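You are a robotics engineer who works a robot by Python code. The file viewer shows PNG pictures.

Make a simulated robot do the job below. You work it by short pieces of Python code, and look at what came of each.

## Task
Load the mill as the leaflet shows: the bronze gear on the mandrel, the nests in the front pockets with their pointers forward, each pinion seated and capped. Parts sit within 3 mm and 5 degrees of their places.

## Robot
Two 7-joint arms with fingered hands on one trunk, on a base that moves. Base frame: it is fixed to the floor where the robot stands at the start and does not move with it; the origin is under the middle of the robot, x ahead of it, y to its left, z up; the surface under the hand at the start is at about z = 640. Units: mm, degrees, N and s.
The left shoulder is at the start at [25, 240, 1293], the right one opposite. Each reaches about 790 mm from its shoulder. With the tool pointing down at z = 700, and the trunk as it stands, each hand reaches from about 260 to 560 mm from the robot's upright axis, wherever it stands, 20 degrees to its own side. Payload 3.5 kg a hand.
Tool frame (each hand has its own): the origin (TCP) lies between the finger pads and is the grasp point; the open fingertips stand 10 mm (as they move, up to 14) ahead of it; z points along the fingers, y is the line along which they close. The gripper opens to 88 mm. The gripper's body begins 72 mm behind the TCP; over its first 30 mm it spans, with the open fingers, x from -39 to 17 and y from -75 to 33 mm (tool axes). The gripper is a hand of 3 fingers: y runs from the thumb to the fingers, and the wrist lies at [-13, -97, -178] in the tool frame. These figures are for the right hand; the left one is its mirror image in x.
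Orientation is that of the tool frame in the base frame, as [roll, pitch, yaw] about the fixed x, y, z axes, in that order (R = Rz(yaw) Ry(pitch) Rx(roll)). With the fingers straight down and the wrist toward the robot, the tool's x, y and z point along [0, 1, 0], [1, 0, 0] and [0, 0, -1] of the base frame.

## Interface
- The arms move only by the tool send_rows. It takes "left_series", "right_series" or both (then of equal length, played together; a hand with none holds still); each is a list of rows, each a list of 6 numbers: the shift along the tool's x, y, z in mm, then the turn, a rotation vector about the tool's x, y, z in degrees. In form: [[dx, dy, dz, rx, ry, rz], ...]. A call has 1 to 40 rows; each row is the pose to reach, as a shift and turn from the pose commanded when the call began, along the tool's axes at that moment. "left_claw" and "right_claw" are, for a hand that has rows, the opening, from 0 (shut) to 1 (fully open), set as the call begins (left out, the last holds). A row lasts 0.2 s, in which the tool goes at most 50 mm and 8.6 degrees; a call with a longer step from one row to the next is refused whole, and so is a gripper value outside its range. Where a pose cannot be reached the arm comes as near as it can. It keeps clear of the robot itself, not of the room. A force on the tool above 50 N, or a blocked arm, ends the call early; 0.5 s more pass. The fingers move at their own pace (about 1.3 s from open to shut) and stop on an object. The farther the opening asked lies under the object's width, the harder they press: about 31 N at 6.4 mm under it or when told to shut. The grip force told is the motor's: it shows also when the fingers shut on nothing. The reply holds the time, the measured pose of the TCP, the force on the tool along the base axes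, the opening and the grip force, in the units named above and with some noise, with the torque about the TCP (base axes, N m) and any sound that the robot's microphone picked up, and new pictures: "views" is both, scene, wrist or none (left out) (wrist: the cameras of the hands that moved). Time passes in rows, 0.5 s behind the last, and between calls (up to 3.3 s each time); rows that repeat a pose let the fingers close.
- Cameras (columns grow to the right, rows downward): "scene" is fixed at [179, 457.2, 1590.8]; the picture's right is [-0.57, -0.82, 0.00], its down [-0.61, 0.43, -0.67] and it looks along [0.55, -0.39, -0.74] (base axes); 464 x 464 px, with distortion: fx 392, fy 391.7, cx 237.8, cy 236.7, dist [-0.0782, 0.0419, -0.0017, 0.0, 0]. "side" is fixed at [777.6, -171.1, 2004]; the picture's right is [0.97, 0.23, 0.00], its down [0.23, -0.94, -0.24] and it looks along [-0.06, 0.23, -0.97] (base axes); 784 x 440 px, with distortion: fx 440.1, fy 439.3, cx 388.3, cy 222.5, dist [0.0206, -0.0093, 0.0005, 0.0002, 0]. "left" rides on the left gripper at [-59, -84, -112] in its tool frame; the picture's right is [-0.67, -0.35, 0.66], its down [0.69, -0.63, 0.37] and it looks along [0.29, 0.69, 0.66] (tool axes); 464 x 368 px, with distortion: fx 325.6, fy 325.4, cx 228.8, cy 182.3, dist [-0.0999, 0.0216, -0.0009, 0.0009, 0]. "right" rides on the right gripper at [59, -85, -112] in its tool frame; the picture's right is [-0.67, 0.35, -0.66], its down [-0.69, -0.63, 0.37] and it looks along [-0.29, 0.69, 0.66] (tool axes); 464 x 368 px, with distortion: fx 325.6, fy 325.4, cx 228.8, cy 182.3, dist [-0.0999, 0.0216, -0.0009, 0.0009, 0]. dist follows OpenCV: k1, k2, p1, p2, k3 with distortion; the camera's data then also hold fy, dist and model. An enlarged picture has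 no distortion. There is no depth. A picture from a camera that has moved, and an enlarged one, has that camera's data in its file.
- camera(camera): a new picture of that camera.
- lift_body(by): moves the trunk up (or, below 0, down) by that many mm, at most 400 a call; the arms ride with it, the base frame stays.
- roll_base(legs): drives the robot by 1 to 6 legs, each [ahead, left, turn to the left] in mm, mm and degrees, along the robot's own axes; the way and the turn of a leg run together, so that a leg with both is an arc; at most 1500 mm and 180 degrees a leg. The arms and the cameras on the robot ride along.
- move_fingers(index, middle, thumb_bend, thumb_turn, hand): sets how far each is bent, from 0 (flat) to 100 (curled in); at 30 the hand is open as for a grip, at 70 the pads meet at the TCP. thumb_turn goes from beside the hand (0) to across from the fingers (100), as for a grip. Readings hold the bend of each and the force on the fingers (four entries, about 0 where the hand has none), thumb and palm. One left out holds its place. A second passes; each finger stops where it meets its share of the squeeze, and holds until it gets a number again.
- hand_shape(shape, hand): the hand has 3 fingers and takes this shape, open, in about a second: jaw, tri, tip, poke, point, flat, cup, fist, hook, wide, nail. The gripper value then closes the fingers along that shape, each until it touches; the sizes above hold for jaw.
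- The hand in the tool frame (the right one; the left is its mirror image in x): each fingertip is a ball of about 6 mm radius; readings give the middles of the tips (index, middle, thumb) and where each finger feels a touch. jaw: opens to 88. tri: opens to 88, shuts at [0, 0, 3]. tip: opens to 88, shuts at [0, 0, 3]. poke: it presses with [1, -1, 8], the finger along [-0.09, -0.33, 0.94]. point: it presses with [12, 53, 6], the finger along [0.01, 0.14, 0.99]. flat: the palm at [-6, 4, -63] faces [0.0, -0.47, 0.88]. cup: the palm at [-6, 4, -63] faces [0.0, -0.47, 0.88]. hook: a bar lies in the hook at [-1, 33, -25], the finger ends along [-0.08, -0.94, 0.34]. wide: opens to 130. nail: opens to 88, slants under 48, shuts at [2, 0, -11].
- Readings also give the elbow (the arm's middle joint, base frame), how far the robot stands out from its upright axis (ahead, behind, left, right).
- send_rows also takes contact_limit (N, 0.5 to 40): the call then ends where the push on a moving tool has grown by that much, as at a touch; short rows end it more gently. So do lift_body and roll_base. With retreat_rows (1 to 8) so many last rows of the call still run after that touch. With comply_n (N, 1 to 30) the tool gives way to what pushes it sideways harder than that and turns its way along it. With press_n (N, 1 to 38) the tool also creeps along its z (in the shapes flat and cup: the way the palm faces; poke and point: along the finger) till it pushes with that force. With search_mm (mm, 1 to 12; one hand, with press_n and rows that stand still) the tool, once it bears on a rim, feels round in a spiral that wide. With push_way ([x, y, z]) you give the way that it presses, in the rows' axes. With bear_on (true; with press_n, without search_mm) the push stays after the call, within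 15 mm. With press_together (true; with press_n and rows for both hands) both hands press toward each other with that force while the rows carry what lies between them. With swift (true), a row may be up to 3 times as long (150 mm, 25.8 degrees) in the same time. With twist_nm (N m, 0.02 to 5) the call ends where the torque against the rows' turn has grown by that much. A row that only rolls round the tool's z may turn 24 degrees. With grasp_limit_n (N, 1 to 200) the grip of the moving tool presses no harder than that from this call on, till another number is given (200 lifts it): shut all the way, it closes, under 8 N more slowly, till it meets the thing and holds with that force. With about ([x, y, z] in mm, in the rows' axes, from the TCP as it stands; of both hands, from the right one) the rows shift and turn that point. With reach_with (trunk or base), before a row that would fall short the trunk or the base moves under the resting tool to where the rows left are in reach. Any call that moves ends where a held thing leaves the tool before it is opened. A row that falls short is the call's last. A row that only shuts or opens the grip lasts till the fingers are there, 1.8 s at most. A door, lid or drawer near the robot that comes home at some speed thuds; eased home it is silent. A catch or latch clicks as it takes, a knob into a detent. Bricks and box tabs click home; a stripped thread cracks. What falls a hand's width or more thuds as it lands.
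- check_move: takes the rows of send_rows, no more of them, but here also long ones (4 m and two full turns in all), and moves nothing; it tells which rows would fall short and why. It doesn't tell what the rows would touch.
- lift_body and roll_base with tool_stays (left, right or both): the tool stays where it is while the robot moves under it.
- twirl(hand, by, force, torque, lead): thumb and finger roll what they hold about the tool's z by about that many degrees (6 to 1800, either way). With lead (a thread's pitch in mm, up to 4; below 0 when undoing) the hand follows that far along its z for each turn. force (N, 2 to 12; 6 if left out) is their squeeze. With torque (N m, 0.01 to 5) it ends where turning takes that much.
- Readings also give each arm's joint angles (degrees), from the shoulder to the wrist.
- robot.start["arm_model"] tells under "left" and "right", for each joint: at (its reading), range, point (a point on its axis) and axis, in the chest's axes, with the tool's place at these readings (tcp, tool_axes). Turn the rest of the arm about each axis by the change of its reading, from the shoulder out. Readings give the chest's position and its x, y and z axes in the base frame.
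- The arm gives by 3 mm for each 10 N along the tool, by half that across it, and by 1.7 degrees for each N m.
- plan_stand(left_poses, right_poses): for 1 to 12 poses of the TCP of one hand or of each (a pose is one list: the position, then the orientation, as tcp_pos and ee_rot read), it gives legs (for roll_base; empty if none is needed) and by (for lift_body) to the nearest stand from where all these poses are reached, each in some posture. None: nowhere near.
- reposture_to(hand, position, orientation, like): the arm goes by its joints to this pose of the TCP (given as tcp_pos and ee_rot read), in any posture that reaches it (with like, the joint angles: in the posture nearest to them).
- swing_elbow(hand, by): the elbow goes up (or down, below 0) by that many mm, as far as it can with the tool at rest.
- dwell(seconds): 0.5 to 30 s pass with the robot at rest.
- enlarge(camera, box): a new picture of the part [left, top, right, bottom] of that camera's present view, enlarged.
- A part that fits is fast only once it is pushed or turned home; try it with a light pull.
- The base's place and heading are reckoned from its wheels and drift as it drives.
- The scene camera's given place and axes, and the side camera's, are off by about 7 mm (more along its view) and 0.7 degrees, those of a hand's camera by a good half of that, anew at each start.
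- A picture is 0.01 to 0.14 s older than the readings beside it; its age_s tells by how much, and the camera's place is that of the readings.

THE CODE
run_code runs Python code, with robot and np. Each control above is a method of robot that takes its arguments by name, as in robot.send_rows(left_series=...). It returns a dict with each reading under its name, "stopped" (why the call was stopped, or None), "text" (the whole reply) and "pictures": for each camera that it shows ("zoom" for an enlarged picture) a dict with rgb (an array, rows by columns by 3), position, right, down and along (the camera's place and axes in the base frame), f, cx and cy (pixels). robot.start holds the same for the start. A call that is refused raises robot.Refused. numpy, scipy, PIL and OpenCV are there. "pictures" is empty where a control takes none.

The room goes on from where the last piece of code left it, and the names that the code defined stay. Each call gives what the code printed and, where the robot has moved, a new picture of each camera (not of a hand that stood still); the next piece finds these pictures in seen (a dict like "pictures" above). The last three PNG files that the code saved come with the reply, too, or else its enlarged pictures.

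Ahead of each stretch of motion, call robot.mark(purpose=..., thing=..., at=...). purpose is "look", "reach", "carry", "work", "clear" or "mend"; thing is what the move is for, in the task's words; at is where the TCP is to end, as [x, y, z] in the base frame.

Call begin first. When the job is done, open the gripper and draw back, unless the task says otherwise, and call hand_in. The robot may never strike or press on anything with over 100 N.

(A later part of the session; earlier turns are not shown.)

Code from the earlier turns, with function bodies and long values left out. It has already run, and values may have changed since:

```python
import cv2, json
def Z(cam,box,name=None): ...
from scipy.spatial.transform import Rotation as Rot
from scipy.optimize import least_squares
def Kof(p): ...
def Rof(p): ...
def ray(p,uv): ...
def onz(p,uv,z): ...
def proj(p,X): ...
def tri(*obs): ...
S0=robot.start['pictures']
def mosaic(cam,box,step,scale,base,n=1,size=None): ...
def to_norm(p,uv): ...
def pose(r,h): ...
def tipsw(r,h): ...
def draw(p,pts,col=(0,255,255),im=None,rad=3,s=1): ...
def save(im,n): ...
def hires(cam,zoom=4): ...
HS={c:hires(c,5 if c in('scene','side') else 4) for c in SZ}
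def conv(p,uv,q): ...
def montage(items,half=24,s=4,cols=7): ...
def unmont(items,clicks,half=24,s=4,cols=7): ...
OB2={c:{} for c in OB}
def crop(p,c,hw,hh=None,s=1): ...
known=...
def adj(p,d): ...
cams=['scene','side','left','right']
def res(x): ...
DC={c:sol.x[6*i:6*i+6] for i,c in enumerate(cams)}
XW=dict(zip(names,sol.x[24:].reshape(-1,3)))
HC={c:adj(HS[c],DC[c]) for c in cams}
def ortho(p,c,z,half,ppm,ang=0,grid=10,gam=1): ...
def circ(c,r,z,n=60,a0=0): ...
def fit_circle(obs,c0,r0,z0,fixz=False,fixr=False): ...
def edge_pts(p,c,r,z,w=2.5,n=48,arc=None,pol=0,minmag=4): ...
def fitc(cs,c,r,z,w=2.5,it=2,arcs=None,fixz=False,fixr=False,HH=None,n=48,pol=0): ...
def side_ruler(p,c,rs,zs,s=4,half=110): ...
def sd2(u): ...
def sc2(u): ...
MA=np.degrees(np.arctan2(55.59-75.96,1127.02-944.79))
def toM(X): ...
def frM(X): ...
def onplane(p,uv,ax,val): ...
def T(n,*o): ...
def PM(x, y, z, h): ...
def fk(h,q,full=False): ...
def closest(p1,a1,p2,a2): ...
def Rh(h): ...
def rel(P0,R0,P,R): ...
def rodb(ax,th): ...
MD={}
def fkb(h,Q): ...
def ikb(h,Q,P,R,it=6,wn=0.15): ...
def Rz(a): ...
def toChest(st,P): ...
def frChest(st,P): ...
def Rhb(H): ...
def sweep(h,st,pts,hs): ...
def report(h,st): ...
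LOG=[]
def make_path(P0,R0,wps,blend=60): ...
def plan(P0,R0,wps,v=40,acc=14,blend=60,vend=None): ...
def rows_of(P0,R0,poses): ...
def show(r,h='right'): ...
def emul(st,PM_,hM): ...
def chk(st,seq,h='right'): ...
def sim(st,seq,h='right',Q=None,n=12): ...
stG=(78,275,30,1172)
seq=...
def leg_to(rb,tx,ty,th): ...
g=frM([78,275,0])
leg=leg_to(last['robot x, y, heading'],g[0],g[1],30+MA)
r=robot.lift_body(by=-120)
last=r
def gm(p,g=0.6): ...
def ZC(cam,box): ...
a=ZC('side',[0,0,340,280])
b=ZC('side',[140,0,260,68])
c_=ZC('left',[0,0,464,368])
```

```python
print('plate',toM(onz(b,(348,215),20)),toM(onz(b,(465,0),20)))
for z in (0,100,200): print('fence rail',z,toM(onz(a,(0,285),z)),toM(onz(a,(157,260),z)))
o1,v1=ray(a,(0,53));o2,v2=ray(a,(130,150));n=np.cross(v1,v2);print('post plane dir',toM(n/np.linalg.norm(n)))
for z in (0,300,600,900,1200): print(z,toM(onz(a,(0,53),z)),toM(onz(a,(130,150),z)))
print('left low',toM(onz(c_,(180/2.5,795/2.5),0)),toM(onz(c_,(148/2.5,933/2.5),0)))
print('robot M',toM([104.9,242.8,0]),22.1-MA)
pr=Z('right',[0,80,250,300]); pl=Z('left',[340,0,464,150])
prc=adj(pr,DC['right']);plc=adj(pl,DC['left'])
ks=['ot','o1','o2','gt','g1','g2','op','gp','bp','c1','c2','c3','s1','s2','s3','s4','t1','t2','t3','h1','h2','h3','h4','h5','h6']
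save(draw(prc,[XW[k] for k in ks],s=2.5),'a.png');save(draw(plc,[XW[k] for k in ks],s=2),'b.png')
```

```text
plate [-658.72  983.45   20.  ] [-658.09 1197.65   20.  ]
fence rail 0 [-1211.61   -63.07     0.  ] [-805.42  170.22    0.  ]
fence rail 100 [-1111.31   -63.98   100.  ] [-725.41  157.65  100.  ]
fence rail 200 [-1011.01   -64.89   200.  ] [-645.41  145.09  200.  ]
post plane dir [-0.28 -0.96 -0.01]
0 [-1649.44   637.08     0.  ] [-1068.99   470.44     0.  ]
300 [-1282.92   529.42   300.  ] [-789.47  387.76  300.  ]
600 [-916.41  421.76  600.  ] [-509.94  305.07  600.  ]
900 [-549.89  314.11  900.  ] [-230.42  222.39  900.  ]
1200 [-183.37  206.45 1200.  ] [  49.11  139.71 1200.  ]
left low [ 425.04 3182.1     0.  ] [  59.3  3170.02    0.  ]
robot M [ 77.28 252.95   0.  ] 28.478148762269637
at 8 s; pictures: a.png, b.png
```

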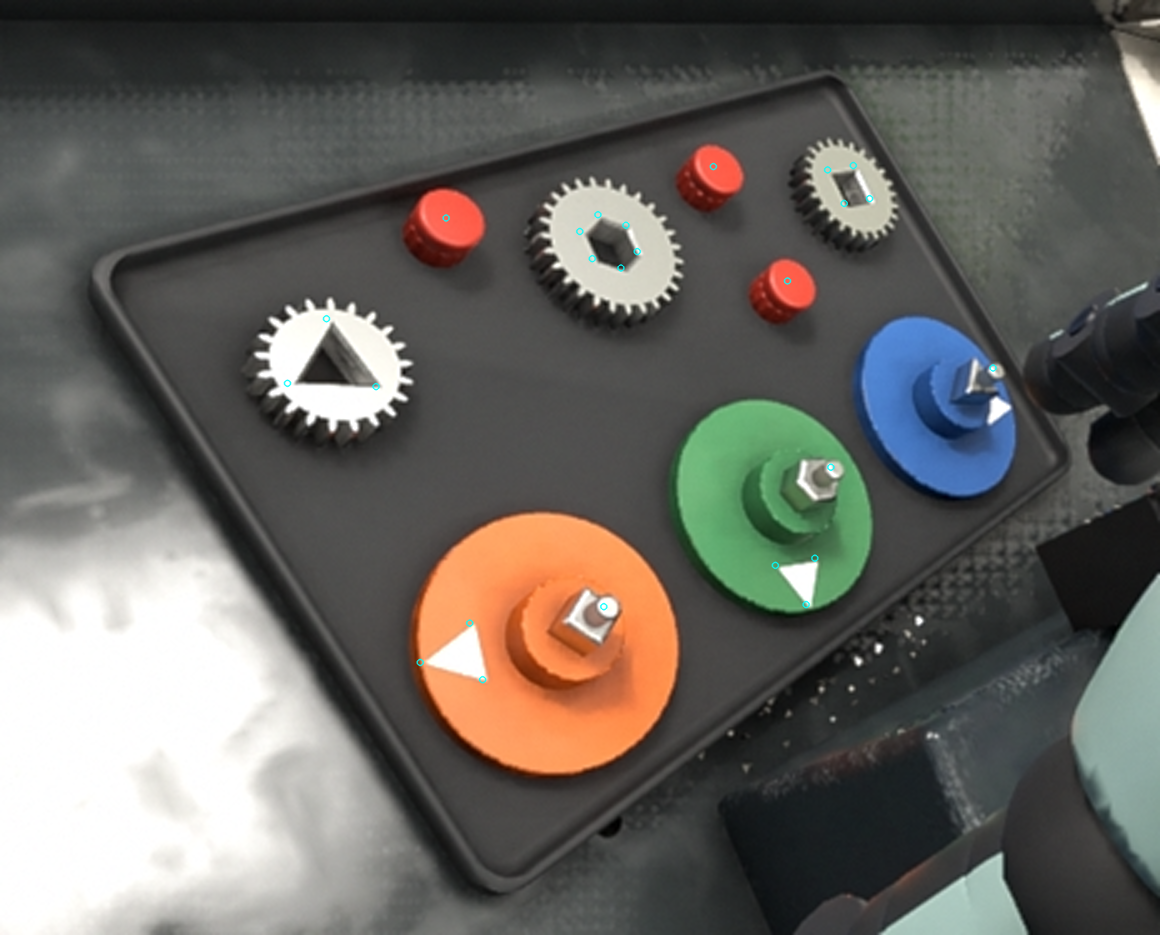

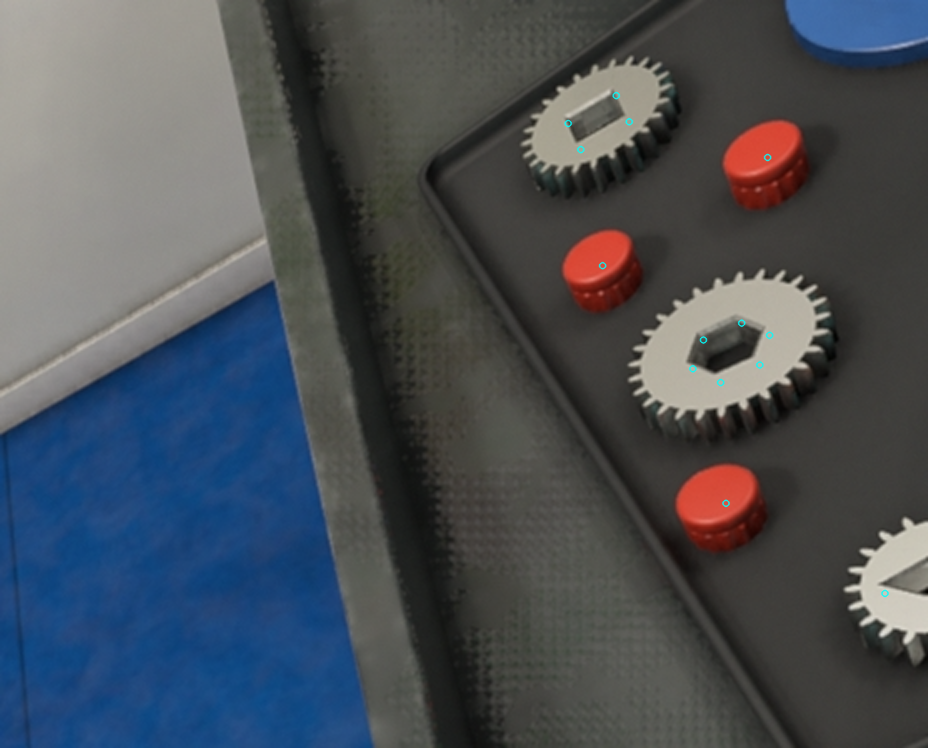

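```python
def poly_contour(V,step=0.7,trim=0.8):
    P=[];N=[];V=np.array(V,float)
    for i in range(len(V)):
        A,B=V[i],V[(i+1)%len(V)];L=np.linalg.norm(B-A);t=(B-A)/L
        for s in np.arange(trim,L-trim+1e-6,step): P.append(A+t*s);N.append([t[1],-t[0]])
    return np.array(P),np.array(N)
def circ_contour(r,step=1.0,arc=(0,360)):
    n=max(24,int(np.radians(arc[1]-arc[0])*r/step));a=np.radians(np.linspace(arc[0],arc[1],n,endpoint=False));N=np.stack([np.cos(a),np.sin(a)],1);return N*r,N
def ngon(n,R,a0): a=np.radians(a0+np.arange(n)*360/n); return np.stack([R*np.cos(a),R*np.sin(a)],1)
def cat(*cs): return np.vstack([c[0] for c in cs]),np.vstack([c[1] for c in cs])
def locate(p,cont,c,z,search=5,angs=(0,),ppm=6,clip=12,pol=0,sm=0.25):
    from scipy.ndimage import map_coordinates
    P,N=cont;half=np.linalg.norm(P,axis=1).max()+search+3
    im=ortho(p,c,z,half,ppm,grid=0).astype(np.float32);n=im.shape[0]
    im=cv2.GaussianBlur(np.sqrt(im+4)*16,(0,0),sm*ppm)
    gx=cv2.Sobel(im,cv2.CV_32F,1,0,ksize=3)/8*ppm;gy=-cv2.Sobel(im,cv2.CV_32F,0,1,ksize=3)/8*ppm
    def score(sh,ang):
        R2=Rz(ang)[:2,:2];Pq=P@R2.T;Nq=N@R2.T
        U=((Pq[None,:,0]+sh[:,None,0])*ppm+(n-1)/2).astype(np.float32);V=(-(Pq[None,:,1]+sh[:,None,1])*ppm+(n-1)/2).astype(np.float32)
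        g=cv2.remap(gx,U,V,cv2.INTER_LINEAR)*Nq[None,:,0,None]+cv2.remap(gy,U,V,cv2.INTER_LINEAR)*Nq[None,:,1,None]
        m=np.sqrt((g*g).mean(2)) if pol==0 else np.maximum(pol*g.mean(2),0)
        return np.log1p(m/clip).mean(1)
    def grid(c0,s,st):
        a=np.arange(-s,s+1e-6,st);return np.stack(np.meshgrid(a,a),-1).reshape(-1,2)+c0
    best=(-1,)
    for an in angs:
        G=grid(np.zeros(2),search,0.25);s=score(G,an);i=s.argmax()
        if s[i]>best[0]: best=(s[i],G[i],an)
    da=(angs[1]-angs[0]) if len(angs)>1 else 0;b0=best;best=(-1,)
    for an in (b0[2]+np.linspace(-da,da,17) if da else [b0[2]]):
        G=grid(b0[1],0.35,0.035);s=score(G,an);i=s.argmax()
        if s[i]>best[0]: best=(s[i],G[i],an)
    return np.array([c[0]+best[1][0],c[1]+best[1][1],z]),float(best[2]),float(best[0])
def place_cont(cont,c,ang=0): 
    Pq=cont[0]@Rz(ang)[:2,:2].T; return np.c_[Pq+np.array(c[:2]),np.full(len(Pq),c[2])]
FE={}
for k,ks in (('fo',['ot','o1','o2']),('fg',['gt','g1','g2']),('ft',['t1','t2','t3']),('fs',['s1','s2','s3','s4']),('fh',['h1','h2','h3','h4','h5','h6'])):
    V=np.array([XW[j] for j in ks]);c=V.mean(0);FE[k]=dict(X=c,cont=poly_contour(V[:,:2]-c[:2]))
for k,c in (('do',(605.31,366.01,654.6)),('dg',(709.82,371.45,654.6)),('db',(814.01,376.83,654.6))): FE[k]=dict(X=np.array(c),cont=circ_contour(42.2))
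for k,c in (('pk1',(944.79,75.96,861.8)),('pk2',(1035.85,65.75,861.8)),('pk3',(1127.02,55.59,861.8)),('pk4',(932.9,-30.2,861.8)),('pk5',(1024,-40.4,861.8))): FE[k]=dict(X=np.array(c),cont=circ_contour(44.7))
for k in 'CDEFGH': FE[k]=dict(X=XW[k],cont=circ_contour(7.9,0.7))
FE['gear']=dict(X=np.array([714.33,-335.04,862.5]),cont=circ_contour(24.7))
for k in ('P1','P2'): FE[k]=dict(X=XW[k],cont=circ_contour(5,0.7))
for k,f in FE.items():
    o=[]
    for c in cams:
        u=proj(HC[c],f['X'])[0]
        if 80<u[0]<HC[c]['rgb'].shape[1]-80 and 80<u[1]<HC[c]['rgb'].shape[0]-80 and (c!='right' or k in 'C D E pk4 pk5'.split()):
            X,an,s=locate(HC[c],f['cont'],f['X'],f['X'][2],search=2); o.append('%s %s %.2f'%(c,np.round((X-f['X'])[:2],2),s))
    print(k,o)
def chest_from(r):
    return np.array(r['chest position']),np.array(r['chest axes']).T
def sim2(r,poses,h='right',every=3):
    cp,cR=chest_from(r);Q=np.array([r[h+'_joint angles']],float)
    for i,(P,R) in enumerate(poses):
        Q,err,pts=ikb(h,Q,(cR.T@(P-cp))[None],(cR.T@R)[None],it=8)
        if i%every==0 or i==len(poses)-1 or err[0]>1: print(i,np.round(toM(P)),'err %.1f'%err[0],np.round(Q[0]),'elb',np.round(toM(cR@pts[0,3]+cp)),'wr',np.round(toM(cR@pts[0,5]+cp)))
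def WM(x,y,z,h,bl=None): 
    w=(frM([x,y,z]),Rh(h+MA)); return w if bl is None else w+(bl,)
P0,R0=pose(last,'right');print(toM(P0))
ps=plan(P0,R0,[WM(700,120,945,-20,150),WM(747,-235,915,-70)]);print(len(ps));sim2(last,ps)
print(robot.check_move(right_series=rows_of(P0,R0,ps+[WM(747,-254,863,-70)]))['text'])
```

```text
fo ['scene [0.22 0.29] 1.71', 'side [-0.03 -0.04] 1.74', 'left [0.18 0.11] 1.63']
fg ['scene [0.36 0.11] 1.99', 'side [-0.07 -0.11] 1.09', 'left [ 0.22 -0.07] 1.71']
ft ['scene [0.22 0.36] 1.92', 'side [-0.25  0.14] 1.95', 'left [0.08 0.64] 0.89']
fs ['scene [0.22 0.25] 1.61', 'side [-0.25 -0.11] 2.11', 'left [0.43 0.14] 1.51']
fh ['scene [0.47 0.04] 1.79', 'side [-0.36 -0.14] 1.93', 'left [0.22 0.43] 1.35']
do ['scene [-0.14  0.29] 1.67', 'side [-0.18 -0.18] 2.01', 'left [-0.25  0.  ] 1.61']
dg ['scene [-0.32  0.36] 1.52', 'side [-0.39 -0.21] 1.18', 'left [-0.5  0. ] 1.48']
db ['scene [-0.32  0.39] 1.45', 'side [-0.07 -0.32] 0.90', 'left [-0.78  0.21] 1.09']
pk1 ['scene [0.11 0.  ] 1.13', 'side [-0.07 -0.11] 1.65', 'left [-0.36  0.07] 0.96']
pk2 ['scene [-0.07  0.11] 1.20', 'side [-0.07 -0.07] 1.77']
pk3 ['scene [-0.39  0.18] 1.13', 'side [-0.11 -0.1 ] 1.82']
pk4 ['scene [-0.03 -0.68] 0.88', 'side [-0.11 -0.75] 1.63', 'right [-0.64 -0.57] 1.19']
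pk5 ['scene [-0.32 -0.53] 1.03', 'side [-0.14 -0.78] 1.70', 'right [-1.22 -0.5 ] 1.14']
C ['scene [-0.14  0.28] 1.63', 'side [-0.32 -0.03] 2.16', 'left [0.47 0.11] 1.53', 'right [ 0.36 -0.07] 1.76']
D ['scene [0.11 0.  ] 1.73', 'side [-0.11  0.04] 2.04', 'left [-0.14  0.18] 1.58', 'right [0.11 0.  ] 1.98']
E ['scene [ 0.14 -0.03] 1.66', 'side [ 0.03 -0.03] 2.13', 'left [-0.03  0.18] 1.45', 'right [ 0.14 -0.03] 1.87']
F ['scene [-0.03  0.11] 1.55', 'side [-0.03 -0.32] 1.92']
G ['scene [0.03 0.18] 1.64', 'side [-0.03 -0.18] 2.14']
H ['scene [0.03 0.18] 1.54', 'side [-0.03 -0.32] 1.78']
gear ['scene [0.03 0.  ] 1.07', 'side [-0.18 -0.21] 1.31']
P1 ['scene [0.11 0.14] 2.42', 'side [-0.11 -0.32] 2.37', 'left [0.07 0.04] 1.78']
P2 ['scene [0.04 0.11] 1.96', 'side [-0.14 -0.04] 2.02', 'left [0.07 0.11] 2.30']
[458.13 386.18 942.3 ]
21
0 [463. 381. 942.] err 0.0 [  25.   -8.  -24.  130.   45. -154.   84.] elb [300. 173. 891.] wr [ 383.  326. 1120.]
3 [526. 311. 943.] err 0.0 [  24.  -12.   -6.  132.   32. -146.   67.] elb [289. 182. 892.] wr [ 436.  275. 1121.]
6 [605. 224. 944.] err 0.0 [  30.   -7.   14.  128.   29. -142.   62.] elb [331. 170. 899.] wr [ 508.  214. 1122.]
9 [671. 128. 942.] err 0.0 [  35.    1.   29.  119.   24. -135.   60.] elb [378. 145. 911.] wr [ 575.  145. 1120.]
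12 [711.  19. 936.] err 0.0 [  37.   10.   42.  109.   18. -127.   59.] elb [413. 105. 924.] wr [ 624.   63. 1114.]
15 [729. -96. 927.] err 0.0 [  36.   21.   51.   96.   13. -119.   62.] elb [436.  53. 941.] wr [ 657.  -30. 1105.]
18 [ 743. -207.  917.] err 0.0 [  36.   35.   56.   76.    8. -110.   69.] elb [458.  -9. 976.] wr [ 693. -124. 1096.]
20 [ 747. -235.  915.] err 0.0 [  36.   39.   56.   69.    6. -107.   71.] elb [463. -27. 990.] wr [ 702. -148. 1093.]
every row is in reach
right fingertips at the last pose, as now bent (base frame): [[730.0, -384.0, 858.0], [716.0, -388.0, 857.0], [702.0, -289.0, 859.0]]
at 8 s; pictures: scene, side
```

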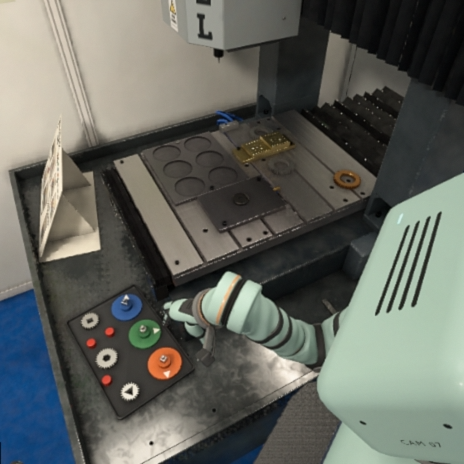

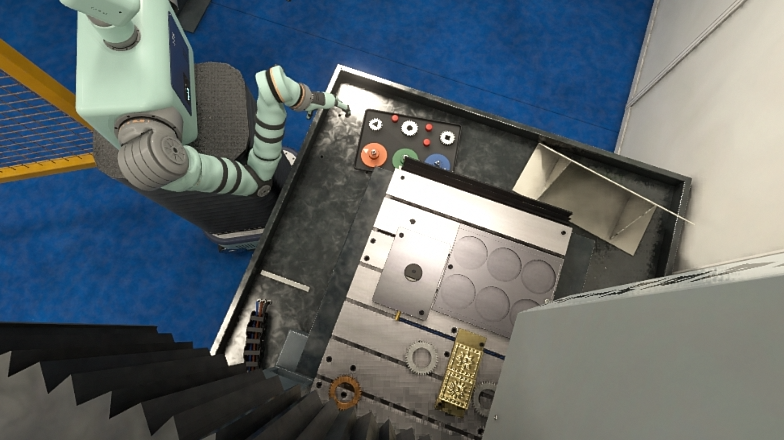

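```python
SHOTS=[]   # dict(p=nominal cam, cam, stand, obs={name:uv}, w)
STAND={0:np.zeros(4),1:np.zeros(4)}; PIV={0:np.zeros(3),1:np.array([600.,100,0])}
def b2w(P,s):
    d=STAND[s];return (np.array(P,float)-PIV[s])@Rz(d[3]).T+PIV[s]+d[:3]
def w2b(P,s):
    d=STAND[s];return (np.array(P,float)-PIV[s]-d[:3])@Rz(d[3])+PIV[s]
def camw(p,cam,s,D=None,d=None):
    q=adj(p,DC[cam] if D is None else D)
    if cam in('left','right'):
        d=STAND[s] if d is None else d;R=Rz(d[3])
        q['position']=R@(q['position']-PIV[s])+PIV[s]+d[:3]
        for k in('right','down','along'): q[k]=R@q[k]
    return q
def observe(p,cam,s,keys,search=5,thr=0.8,fn=None):
    q=camw(p,cam,s);obs={};im=gm(q,0.7)
    for k in keys:
        f=FE[k];X,an,sc_=locate(q,f['cont'],f['X'],f['X'][2],search=search)
        print('  ',cam,k,np.round((X-f['X'])[:2],2),round(sc_,2))
        if sc_>thr: obs[k]=proj(q,X)[0]
        draw(q,place_cont(f['cont'],X)[::3],im=im,rad=0.7)
    sh=dict(p={k:v for k,v in p.items() if k!='rgb'},cam=cam,stand=s,obs=obs);SHOTS.append(sh)
    return im
import io,contextlib
with contextlib.redirect_stdout(io.StringIO()):
    observe(HS['scene'],'scene',0,list(FE),2); observe(HS['side'],'side',0,[k for k in FE if k not in('fg','db')],2)
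    observe(HS['left'],'left',0,['fo','fg','fs','fh','do','dg','C','D','E','P1','P2'],2); observe(HS['right'],'right',0,['C','D','E','pk4','pk5'],2)
for sh in SHOTS:
    for k,u in OB2[sh['cam']].items():
        if k in('A','B','b1','b2','b3','M','op','gp','bp','c1','c2','c3'): sh['obs'][k]=u
PX={k:f['X'].copy() for k,f in FE.items()};PX.update({k:XW[k].copy() for k in('A','B','b1','b2','b3','M','op','gp','bp','c1','c2','c3')})
i1=observe(pr,'right',1,['fo','fg','ft','fs','fh','do','dg','db']);i2=observe(pl,'left',1,['fs','fh'])
GR=[['C','D','E','F','G','H'],['A','B'],['b1','b2'],['P1','P2'],['fo','fg','do','dg','db'],['op','gp','bp'],['c1','c2','c3'],['fs','ft','fh'],['pk1','pk2','pk3','pk4','pk5']]
KN=[(c,{k:v for k,v in HS[c].items() if k!='rgb'},u,P,s,0) for c,u,P,s in known]
sig={'scene':[7,7,20,.7,.7,.7],'side':[7,7,20,.7,.7,.7],'left':[3,3,10,.4,.4,.4],'right':[3,3,10,.4,.4,.4]}
def calib(verbose=True):
    names=sorted({k for sh in SHOTS for k in sh['obs']});sts=[s for s in STAND if s];hs=[i for i,sh in enumerate(SHOTS) if sh['cam'] in('left','right')]
    n1=24+4*len(sts);n2=n1+6*len(hs)
    def unpack(x):
        D={c:x[6*i:6*i+6] for i,c in enumerate(cams)};S={0:np.zeros(4)};S.update({s:x[24+4*i:28+4*i] for i,s in enumerate(sts)})
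        E={j:x[n1+6*i:n1+6*i+6] for i,j in enumerate(hs)};X=dict(zip(names,x[n2:].reshape(-1,3)));return D,S,E,X
    def res(x,detail=False):
        D,S,E,X=unpack(x);r=[]
        for j,sh in enumerate(SHOTS):
            if not sh['obs']: r.append(E[j] if j in E else np.zeros(0));continue
            q=camw(sh['p'],sh['cam'],sh['stand'],D[sh['cam']]+(E[j] if j in E else 0),S[sh['stand']]);ks=list(sh['obs']);Xs=np.array([X[k] for k in ks])
            dist=np.linalg.norm(Xs-q['position'],axis=1);e=(proj(q,Xs)-np.array([sh['obs'][k] for k in ks]))*dist[:,None]/q['f']
            if detail: print(j,sh['cam'],sh['stand'],'rms mm %.2f'%np.sqrt((e**2).mean()),'worst',ks[np.abs(e).max(1).argmax()],np.round(E[j],2) if j in E else '')
            r.append((e/0.25).ravel())
            if j in E: r.append(E[j]/[.3,.3,.3,.08,.08,.08])
        for c in cams: r.append(D[c]/sig[c])
        for s in sts: r.append(S[s]/[20,20,0.7,2])
        for c,p,u,P,sg,s in KN:
            if c in('left','right'): r.append((proj(adj(p,D[c]),P)[0]-u)/sg)
            else: r.append((proj(adj(p,D[c]),(P-PIV[s])@Rz(S[s][3]).T+PIV[s]+S[s][:3])[0]-u)/sg)
        for g in GR:
            zz=np.array([X[k][2] for k in g if k in X]); r.append((zz-zz.mean())/0.2)
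        return np.concatenate(r)
    x0=np.r_[np.concatenate([DC[c] for c in cams]),np.concatenate([STAND[s] for s in sts]),np.zeros(6*len(hs)),np.concatenate([PX[k] for k in names])]
    sol=least_squares(res,x0,loss='soft_l1',f_scale=2,max_nfev=25);D,S,E,X=unpack(sol.x)
    sd=np.sqrt(np.diag(np.linalg.pinv(sol.jac.T@sol.jac)))
    if verbose: res(sol.x,True)
    for i,c in enumerate(cams): DC[c]=D[c].copy();print(c,D[c],sd[6*i:6*i+6])
    for i,s in enumerate(sts): STAND[s]=S[s].copy();print('stand',s,S[s],sd[24+4*i:28+4*i])
    for k in names:
        PX[k]=X[k].copy()
        if k in FE: FE[k]['X']=X[k].copy()
    for c in cams: HC[c]=adj(HS[c],DC[c])
calib()
def move(wps,claw=None,v=40,acc=14,blend=60,vend=None,hold=0,h='right',**kw):
    global last
    P0,R0=pose(last,h);ps=plan(P0,R0,wps,v,acc,blend,vend);ps+=[ps[-1]]*hold
    args={h+'_series':rows_of(P0,R0,ps)}
    if claw is not None: args[h+'_claw']=claw
    last=robot.send_rows(**args,**kw);LOG.append(last);show(last,h);print('   rows',len(ps),'miss',np.round(pose(last,h)[0]-ps[-1][0],1));return last
robot.mark(purpose='reach',thing='bronze gear',at=[714,-335,863])
move([WM(700,120,945,-20,150),WM(747,-245,912,-70)]);
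```

```text
right fo [ 1.11 -0.86] 1.49
   right fg [ 0.75 -1.64] 1.62
   right ft [ 1.57 -0.89] 1.87
   right fs [ 1.32 -2.54] 1.27
   right fh [ 1.47 -1.57] 1.44
   right do [ 0.61 -1.07] 1.69
   right dg [ 0.07 -1.64] 1.42
   right db [-0.28 -2.25] 1.21
   left fs [ 4.47 -0.14] 1.33
   left fh [4.5 0. ] 1.49
0 scene 0 rms mm 0.14 worst c3 
1 side 0 rms mm 0.14 worst c3 
2 left 0 rms mm 0.12 worst gp [-0.11 -0.13  0.03  0.   -0.07 -0.05]
3 right 0 rms mm 0.10 worst C [-0.05  0.03 -0.06 -0.04 -0.02  0.02]
4 right 1 rms mm 0.08 worst fh [ 0.05 -0.06  0.06  0.04  0.02 -0.01]
5 left 1 rms mm 0.13 worst fh [ 0.05  0.08 -0.04  0.    0.05  0.05]
scene [  6.73   3.35 -28.34  -0.12   0.33  -0.73] [1.37 0.97 2.15 0.06 0.11 0.11]
side [ 3.54 -0.45  1.97  0.15  0.1  -0.11] [2.14 1.54 3.08 0.06 0.09 0.15]
left [ -0.73  -0.34 -11.4   -0.1   -0.15   0.05] [0.74 0.66 0.96 0.12 0.11 0.12]
right [ 2.16  0.89  4.07 -0.22  0.1   0.15] [0.76 0.78 1.18 0.14 0.11 0.13]
stand 1 [-0.49  0.9  -0.1   0.26] [1.43 1.45 0.61 0.11]
t 12.9 stopped: None | tcp [715.2, -329.4, 906.4] [-179.7, 0.2, 13.5] F [0.1, -0.1, 0.1] T [0.02, 0.0, 0.0] w 87.9 g 0.0
   q [19.6, 55.6, 31.6, 65.4, 40.8, -110.2, 94.1] elbow [412.0, -162.7, 1019.8] tips [[5.2, 49.1, 1.6], [-8.8, 50.6, 2.8], [-0.1, -49.9, 1.1]] ff [0.0, 0.0, 0.0, 0.1, 0.0, 0.0]
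   ["right joints allow a turn about the tool's z of: [40.0, -100.0]", 'stops so far: 1']
   rows 21 miss [ 0.  -2.9 -5.6]
at 13 s; pictures: scene, right, side
```

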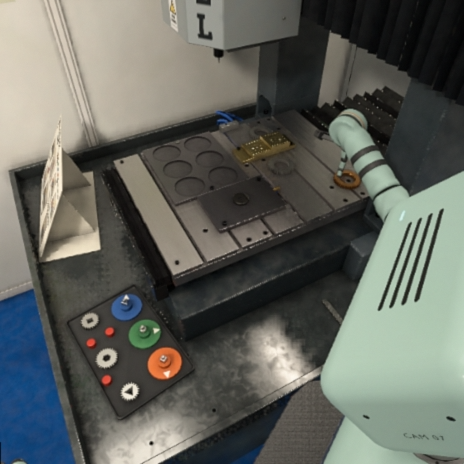

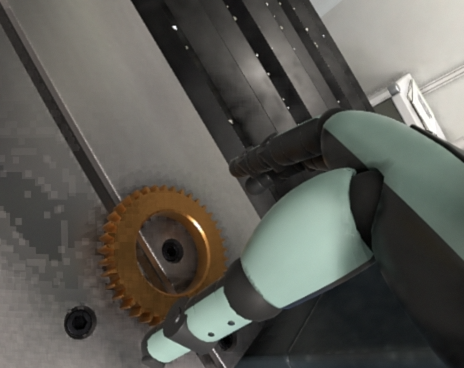

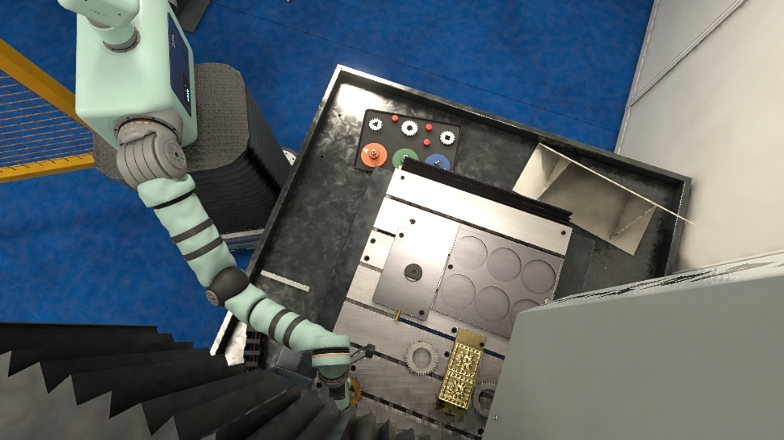

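```python
pn=robot.camera(camera='right');print(pn['text'])
pn=pn['pictures']['right']
Ps,Rs_=pose(robot.start,'right');CT=Rs_.T@(S0['right']['position']-Ps);CR=Rs_.T@Rof(S0['right']).T;print(CT)
def tool_from_cam(p):
    R=Rof(p).T@CR.T; return np.array(p['position'])-R@CT,R
print(tool_from_cam(pn)[0],Rot.from_matrix(tool_from_cam(pn)[1]).as_euler('xyz',degrees=True),last['chest position'],last['trunk travel left (down, up)'])
pr=Z('right',[40,160,290,360])
im=observe(pr,'right',1,['gear','F']);save(cv2.resize(im,None,fx=2,fy=2,interpolation=cv2.INTER_CUBIC),'a.png')
zs=ZC('scene',[305,115,385,195]);save(draw(zs,b2w(tipsw(last,'right'),1),s=2),'b.png')
```

```text
taken
[  59.05  -84.8  -111.85]
[ 714.05 -329.59  908.52] [-179.81    0.24   13.34] [110.3, 245.4, 1169.7] [-246.0, 209.0]
   right gear [ 0.   -4.14] 1.11
   right F [ 0.47 -4.04] 1.62
at 13 s; pictures: a.png, b.png
```

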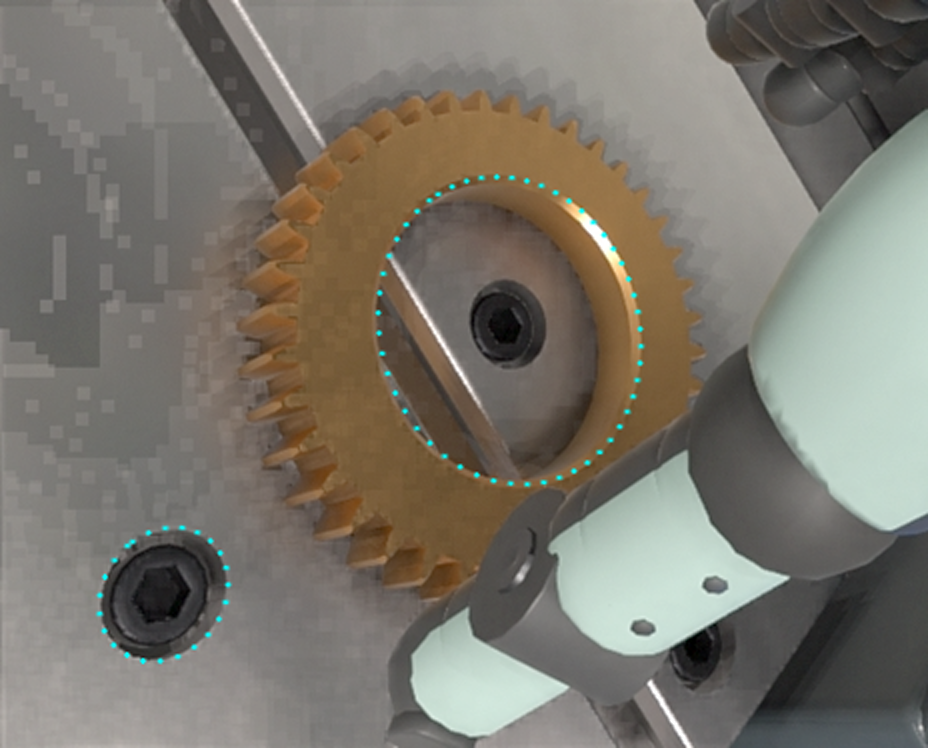

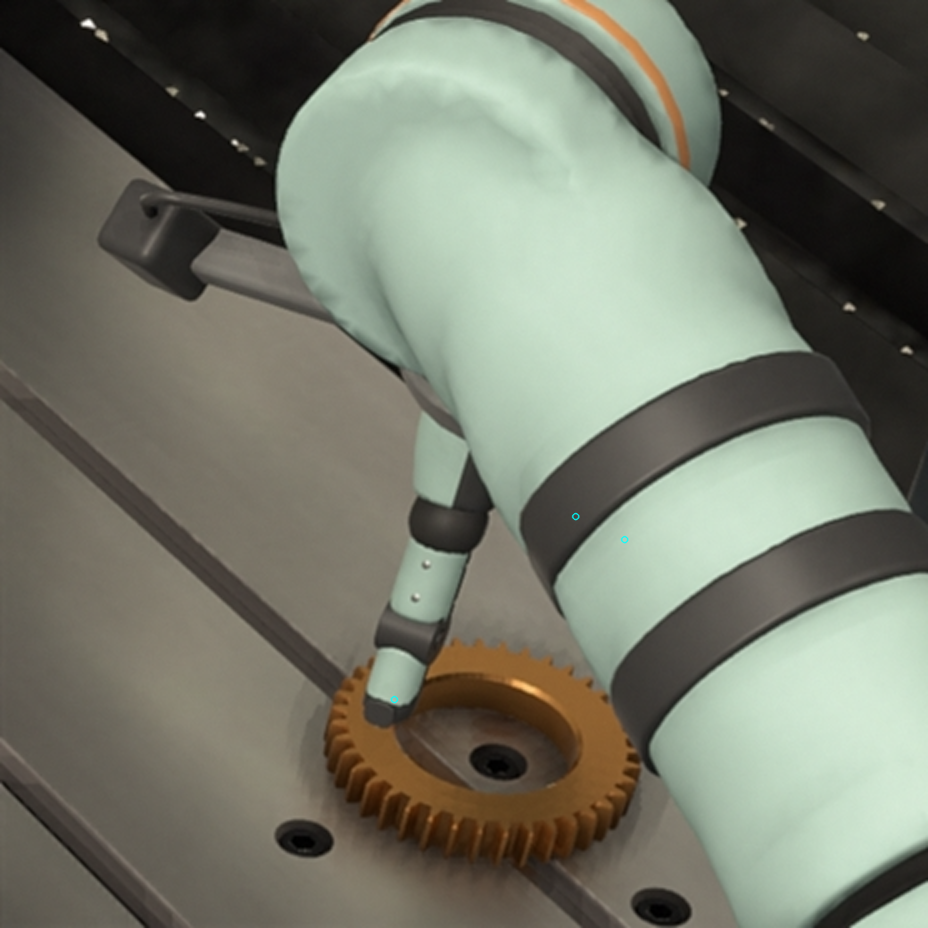

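```python
zd0=Z('side',[300,325,400,425]); zs0=Z('scene',[305,115,385,195]); zr0=Z('right',[130,250,290,368])
toolNow=tool_from_cam(zr0);print(toolNow[0])
a=crop(HS['scene'],conv(S0['scene'],(420,220),HS['scene']),230,200,2.5)
b=crop(HS['side'],conv(S0['side'],(205,215),HS['side']),270,200,2.5)
save(gm(a),'a.png');save(gm(b),'b.png')
save(cv2.resize(gm(zd0),None,fx=2,fy=2,interpolation=cv2.INTER_CUBIC),'c.png')
```

```text
[ 714.05 -329.59  908.52]
at 13 s; pictures: a.png, b.png, c.png
```

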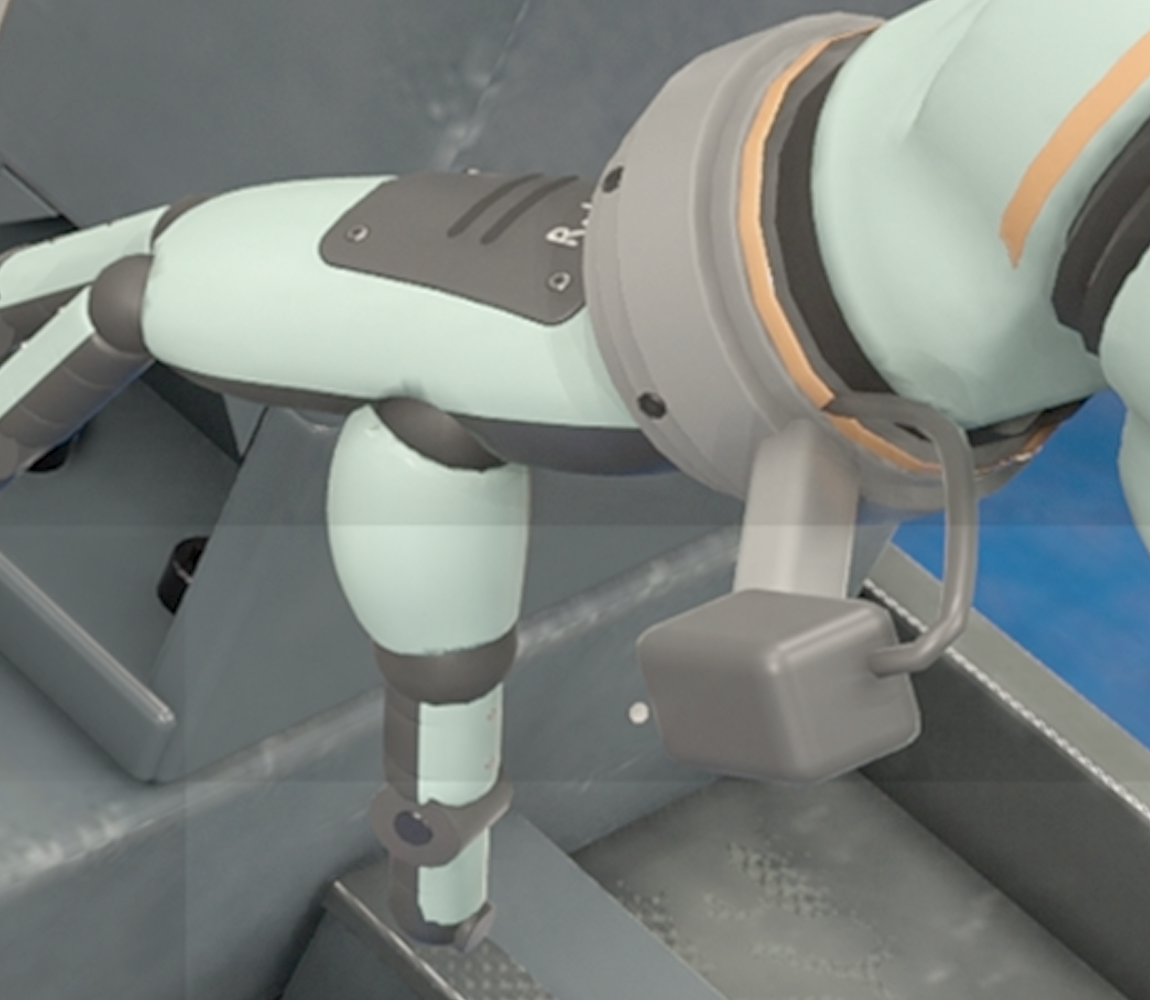

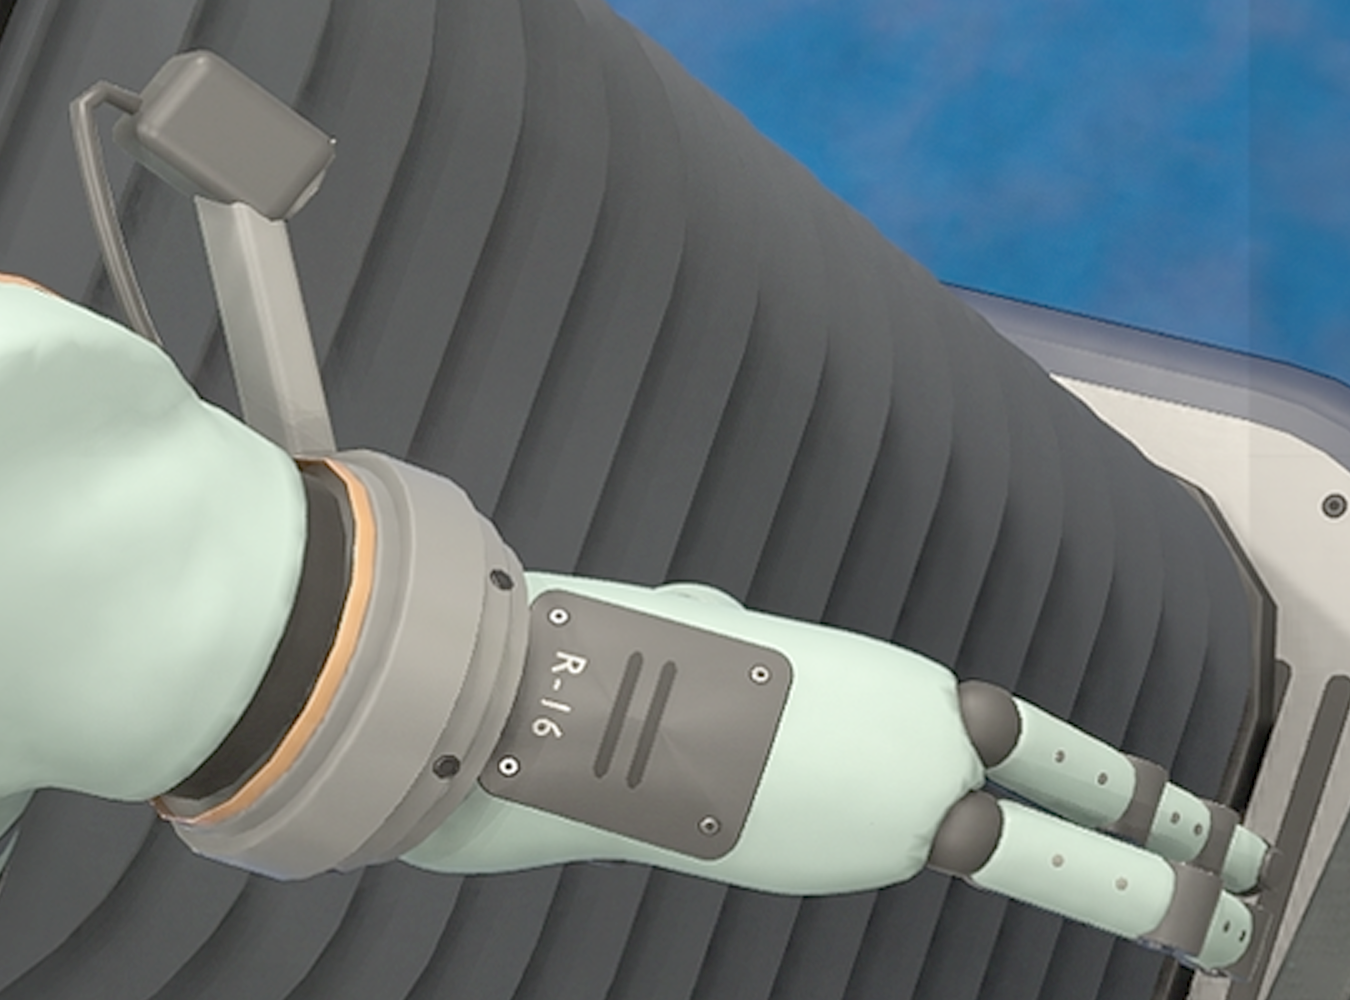

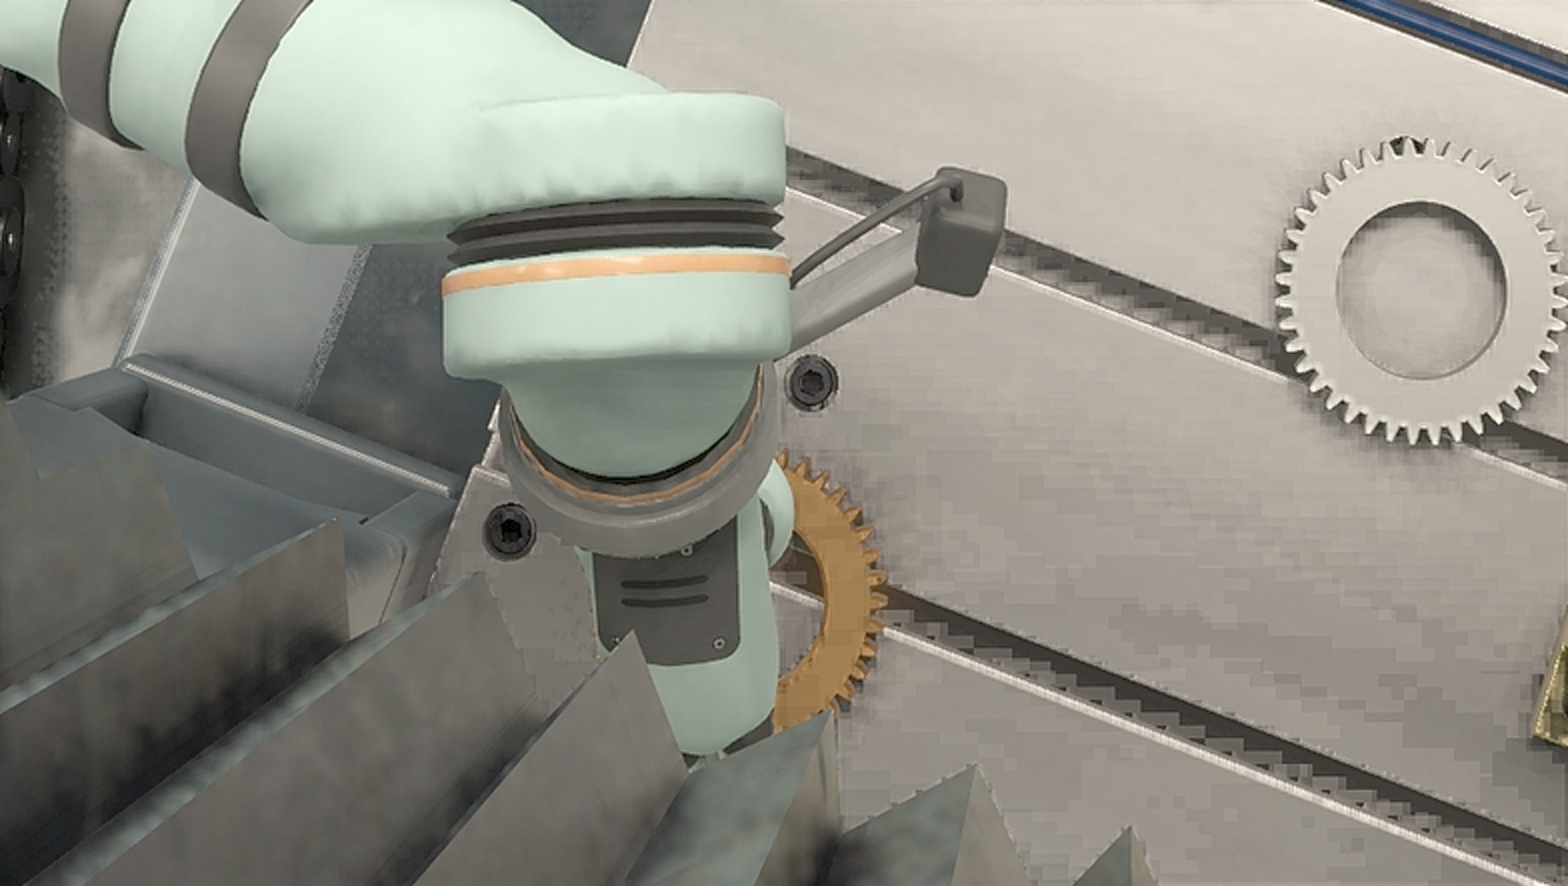

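```python
def strip(p): return {k:v for k,v in p.items() if k!='rgb'}
def un(u,s): return ((u[0]+.5)/s-.5,(u[1]+.5)/s-.5)
TOBS=[] # (cam, p, name, uv, tool(P,R), stand, posekey)
tool0=pose(robot.start,'right')
for n,u in dict(p1=(357,232),p2=(559,281),k1=(613,179),r1=(491,714),r2=(490,764),led=(638,713)).items(): TOBS.append(('scene',strip(a),n,np.array(u,float),tool0,0,'start'))
for n,u in dict(p1=(760,674),p2=(559,616),k1=(501,579),led=(333,141)).items(): TOBS.append(('side',strip(b),n,np.array(u,float),tool0,0,'start'))
for n,u in dict(p1=(718,644),p2=(686,550)).items(): TOBS.append(('side',strip(zd0),n,np.array(un(u,2)),toolNow,1,'pre'))
for n,u in dict(r1=(426,565),r2=(415,598)).items(): TOBS.append(('scene',strip(zs0),n,np.array(un(u,2)),toolNow,1,'pre'))
for n,u in dict(r1=(716,584),r2=(644,627)).items(): TOBS.append(('right',strip(pr),n,np.array(un(u,2)),tool_from_cam(pr),1,None))
TX={}
for n in ('p1','p2','k1','led'):
    X,e=tri(*[(adj(o[1],DC[o[0]]),o[3]) for o in TOBS if o[2]==n and o[6]=='start']);TX[n]=tool0[1].T@(X-tool0[0]);print(n,TX[n],e)
TX['r1']=np.array([2,-55,-35.]);TX['r2']=np.array([2,-55,-25.])
print('cam true est',tool0[1].T@(adj(S0['right'],DC['right'])['position']-tool0[0]))
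FE['I']=dict(X=np.array([712.6,-340.2,851.4]),cont=circ_contour(7.9,0.7));PX['I']=FE['I']['X'].copy();GR[0].append('I')
for j,(p,cam,s) in {0:(HS['scene'],'scene',0),1:(HS['side'],'side',0),6:(pr,'right',1)}.items():
    q=camw(p,cam,s);X,an,sc_=locate(q,FE['I']['cont'],FE['I']['X'],851.4,search=6);print(cam,X,sc_);SHOTS[j]['obs']['I']=proj(q,X)[0]
for i,k in ((0,'start'),(1,'start'),(2,'startL'),(3,'start'),(4,'s1'),(5,'s1L'),(6,'pre')): SHOTS[i]['pk']=k
PE={}
def calib(verbose=True,pes=(.3,.08)):
    names=sorted({k for sh in SHOTS for k in sh['obs']});sts=[s for s in STAND if s]
    pks=sorted({sh['pk'] for sh in SHOTS if sh['cam'] in('left','right')}|{o[6] for o in TOBS if o[6]});tn=sorted({o[2] for o in TOBS})
    n1=24+4*len(sts);n2=n1+6*len(pks);n3=n2+3*len(tn)
    def unpack(x):
        D={c:x[6*i:6*i+6] for i,c in enumerate(cams)};S={0:np.zeros(4)};S.update({s:x[24+4*i:28+4*i] for i,s in enumerate(sts)})
        E={j:x[n1+6*i:n1+6*i+6] for i,j in enumerate(pks)};return D,S,E,dict(zip(tn,x[n2:n3].reshape(-1,3))),dict(zip(names,x[n3:].reshape(-1,3)))
    def res(x,detail=False):
        D,S,E,TT,X=unpack(x);r=[]
        RS={s:Rz(S[s][3]) for s in S};RE={k:Rot.from_rotvec(np.radians(E[k][3:])).as_matrix() for k in E}
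        for j,sh in enumerate(SHOTS):
            if not sh['obs']: continue
            q=camw(sh['p'],sh['cam'],sh['stand'],D[sh['cam']],S[sh['stand']])
            if sh['cam'] in('left','right'):
                q['position']=q['position']+E[sh['pk']][:3]
                for k in('right','down','along'): q[k]=RE[sh['pk']]@q[k]
            ks=list(sh['obs']);Xs=np.array([X[k] for k in ks])
            dist=np.linalg.norm(Xs-q['position'],axis=1);e=(proj(q,Xs)-np.array([sh['obs'][k] for k in ks]))*dist[:,None]/q['f']
            if detail: print(j,sh['cam'],sh['stand'],'rms mm %.2f'%np.sqrt((e**2).mean()),'worst',ks[np.abs(e).max(1).argmax()],np.round(E[sh['pk']],2) if sh['cam'] in('left','right') else '')
            r.append((e/0.25).ravel())
        for k in E: r.append(E[k]/([pes[0]]*3+[pes[1]]*3))
        for cam,p,n,u,(P,R),s,pk in TOBS:
            q=adj(p,D[cam]);Xb=P+R@TT[n]
            if pk:
                cb=P+R@CT; Xb=RS[s]@(cb-PIV[s])+PIV[s]+S[s][:3]+E[pk][:3]+RE[pk]@RS[s]@(Xb-cb)
            e=(proj(q,Xb)[0]-u)*np.linalg.norm(Xb-q['position'])/q['f'];r.append(e/0.3)
            if detail and np.abs(e).max()>0.4: print('  tool',cam,n,pk,np.round(e,2))
        for c in cams: r.append(D[c]/sig[c])
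        for s in sts: r.append(S[s]/[20,20,0.7,2])
        for c,p,u,P,sg,s in KN: r.append((proj(adj(p,D[c]),P)[0]-u)/sg)
        for g in GR:
            zz=np.array([X[k][2] for k in g if k in X]); r.append((zz-zz.mean())/0.2)
        return np.concatenate(r)
    x0=np.r_[np.concatenate([DC[c] for c in cams]),np.concatenate([STAND[s] for s in sts]),np.concatenate([PE.get(k,np.zeros(6)) for k in pks]),np.concatenate([TX[k] for k in tn]),np.concatenate([PX[k] for k in names])]
    sol=least_squares(res,x0,loss='soft_l1',f_scale=2,max_nfev=15);D,S,E,TT,X=unpack(sol.x);print('cost',sol.cost)
    sd=np.sqrt(np.diag(np.linalg.pinv(sol.jac.T@sol.jac)))
    if verbose: res(sol.x,True)
    for i,c in enumerate(cams): DC[c]=D[c].copy();print(c,D[c],sd[6*i:6*i+6])
    for i,s in enumerate(sts): STAND[s]=S[s].copy();print('stand',s,S[s],sd[24+4*i:28+4*i])
    for k in tn: TX[k]=TT[k].copy()
    for k in pks: PE[k]=E[k].copy()
    for k in names:
        PX[k]=X[k].copy()
        if k in FE: FE[k]['X']=X[k].copy()
    for c in cams: HC[c]=adj(HS[c],DC[c])
calib();print(TX)
print('gear W',PX['gear'],'in base',w2b(PX['gear'],1),'table z',w2b(PX['F'],1),'pan',PX['P1'])
q=adj(pr,DC['right']);print('gear by hand cam',locate(q,FE['gear']['cont'],w2b(PX['gear'],1),w2b(PX['gear'],1)[2]))
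print('cam true est',tool0[1].T@(adj(S0['right'],DC['right'])['position']-tool0[0]))
```

```text
p1 [  5.57   0.27 -96.82] [0.2 0.2]
p2 [   5.34  -27.66 -109.08] [0.29 0.29]
k1 [   6.31  -28.68 -128.27] [0.16 0.16]
led [  68.78  -85.06 -115.93] [0.53 0.53]
cam true est [  55.84  -81.77 -110.26]
scene [ 712.63 -341.2   851.4 ] 1.3889800743815042
side [ 712.38 -341.09  851.4 ] 1.8546648027231278
right [ 712.96 -345.27  851.4 ] 1.5975332402926636
cost 624.083124586205
0 scene 0 rms mm 0.16 worst c3 
1 side 0 rms mm 0.18 worst I 
2 left 0 rms mm 0.12 worst gp [ 0.02  0.    0.01  0.01 -0.09  0.05]
3 right 0 rms mm 0.11 worst C [ 0.1   0.01 -0.   -0.03 -0.24  0.04]
4 right 1 rms mm 0.13 worst db [ 0.04  0.01  0.03  0.05 -0.3   0.13]
5 left 1 rms mm 0.16 worst fh [-0.01 -0.01 -0.01 -0.03  0.07 -0.04]
6 right 1 rms mm 1.02 worst F [-0.05  0.11 -0.01  0.43  0.06 -0.06]
  tool scene r1 start [7.65 7.97]
  tool scene r2 start [3.92 7.47]
  tool scene led start [-0.68 -0.1 ]
  tool side led start [-0.53  0.13]
  tool side p1 pre [-0.52  3.  ]
  tool side p2 pre [ 6.81 -2.84]
  tool scene r1 pre [-3.82  5.39]
  tool scene r2 pre [-3.23  5.44]
  tool right r1 None [-4.66 11.04]
  tool right r2 None [-5.67  7.95]
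scene [  6.73   3.36 -28.29  -0.12   0.32  -0.73] [1.1  0.95 1.27 0.06 0.08 0.08]
side [ 3.52 -0.44  1.95  0.15  0.1  -0.11] [1.6  1.38 1.64 0.06 0.08 0.1 ]
left [ -0.73  -0.34 -11.4   -0.12  -0.15   0.05] [0.7  0.61 0.87 0.1  0.09 0.1 ]
right [ 1.97  1.09  3.94 -0.44 -0.09  0.19] [0.7  0.67 0.97 0.13 0.14 0.11]
stand 1 [-0.52  1.02 -0.08  0.19] [0.73 0.8  0.61 0.11]
{'p1': array([  5.6 ,   0.22, -96.79]), 'p2': array([   5.3 ,  -27.63, -109.08]), 'k1': array([   6.31,  -28.68, -128.25]), 'led': array([  68.78,  -85.06, -115.92]), 'r1': array([  1.99, -54.83, -35.09]), 'r2': array([  1.99, -54.83, -25.09])}
gear W [ 714.37 -335.31  863.09] in base [ 713.41 -336.71  863.17] table z [ 718.08 -277.57  851.77] pan [455.64 482.91 640.91]
gear by hand cam (array([ 712.91, -339.36,  863.17]), 0.0, 1.1765953280645283)
cam true est [  55.87  -82.05 -110.15]
at 13 s; pictures: none, as the robot has not moved
```

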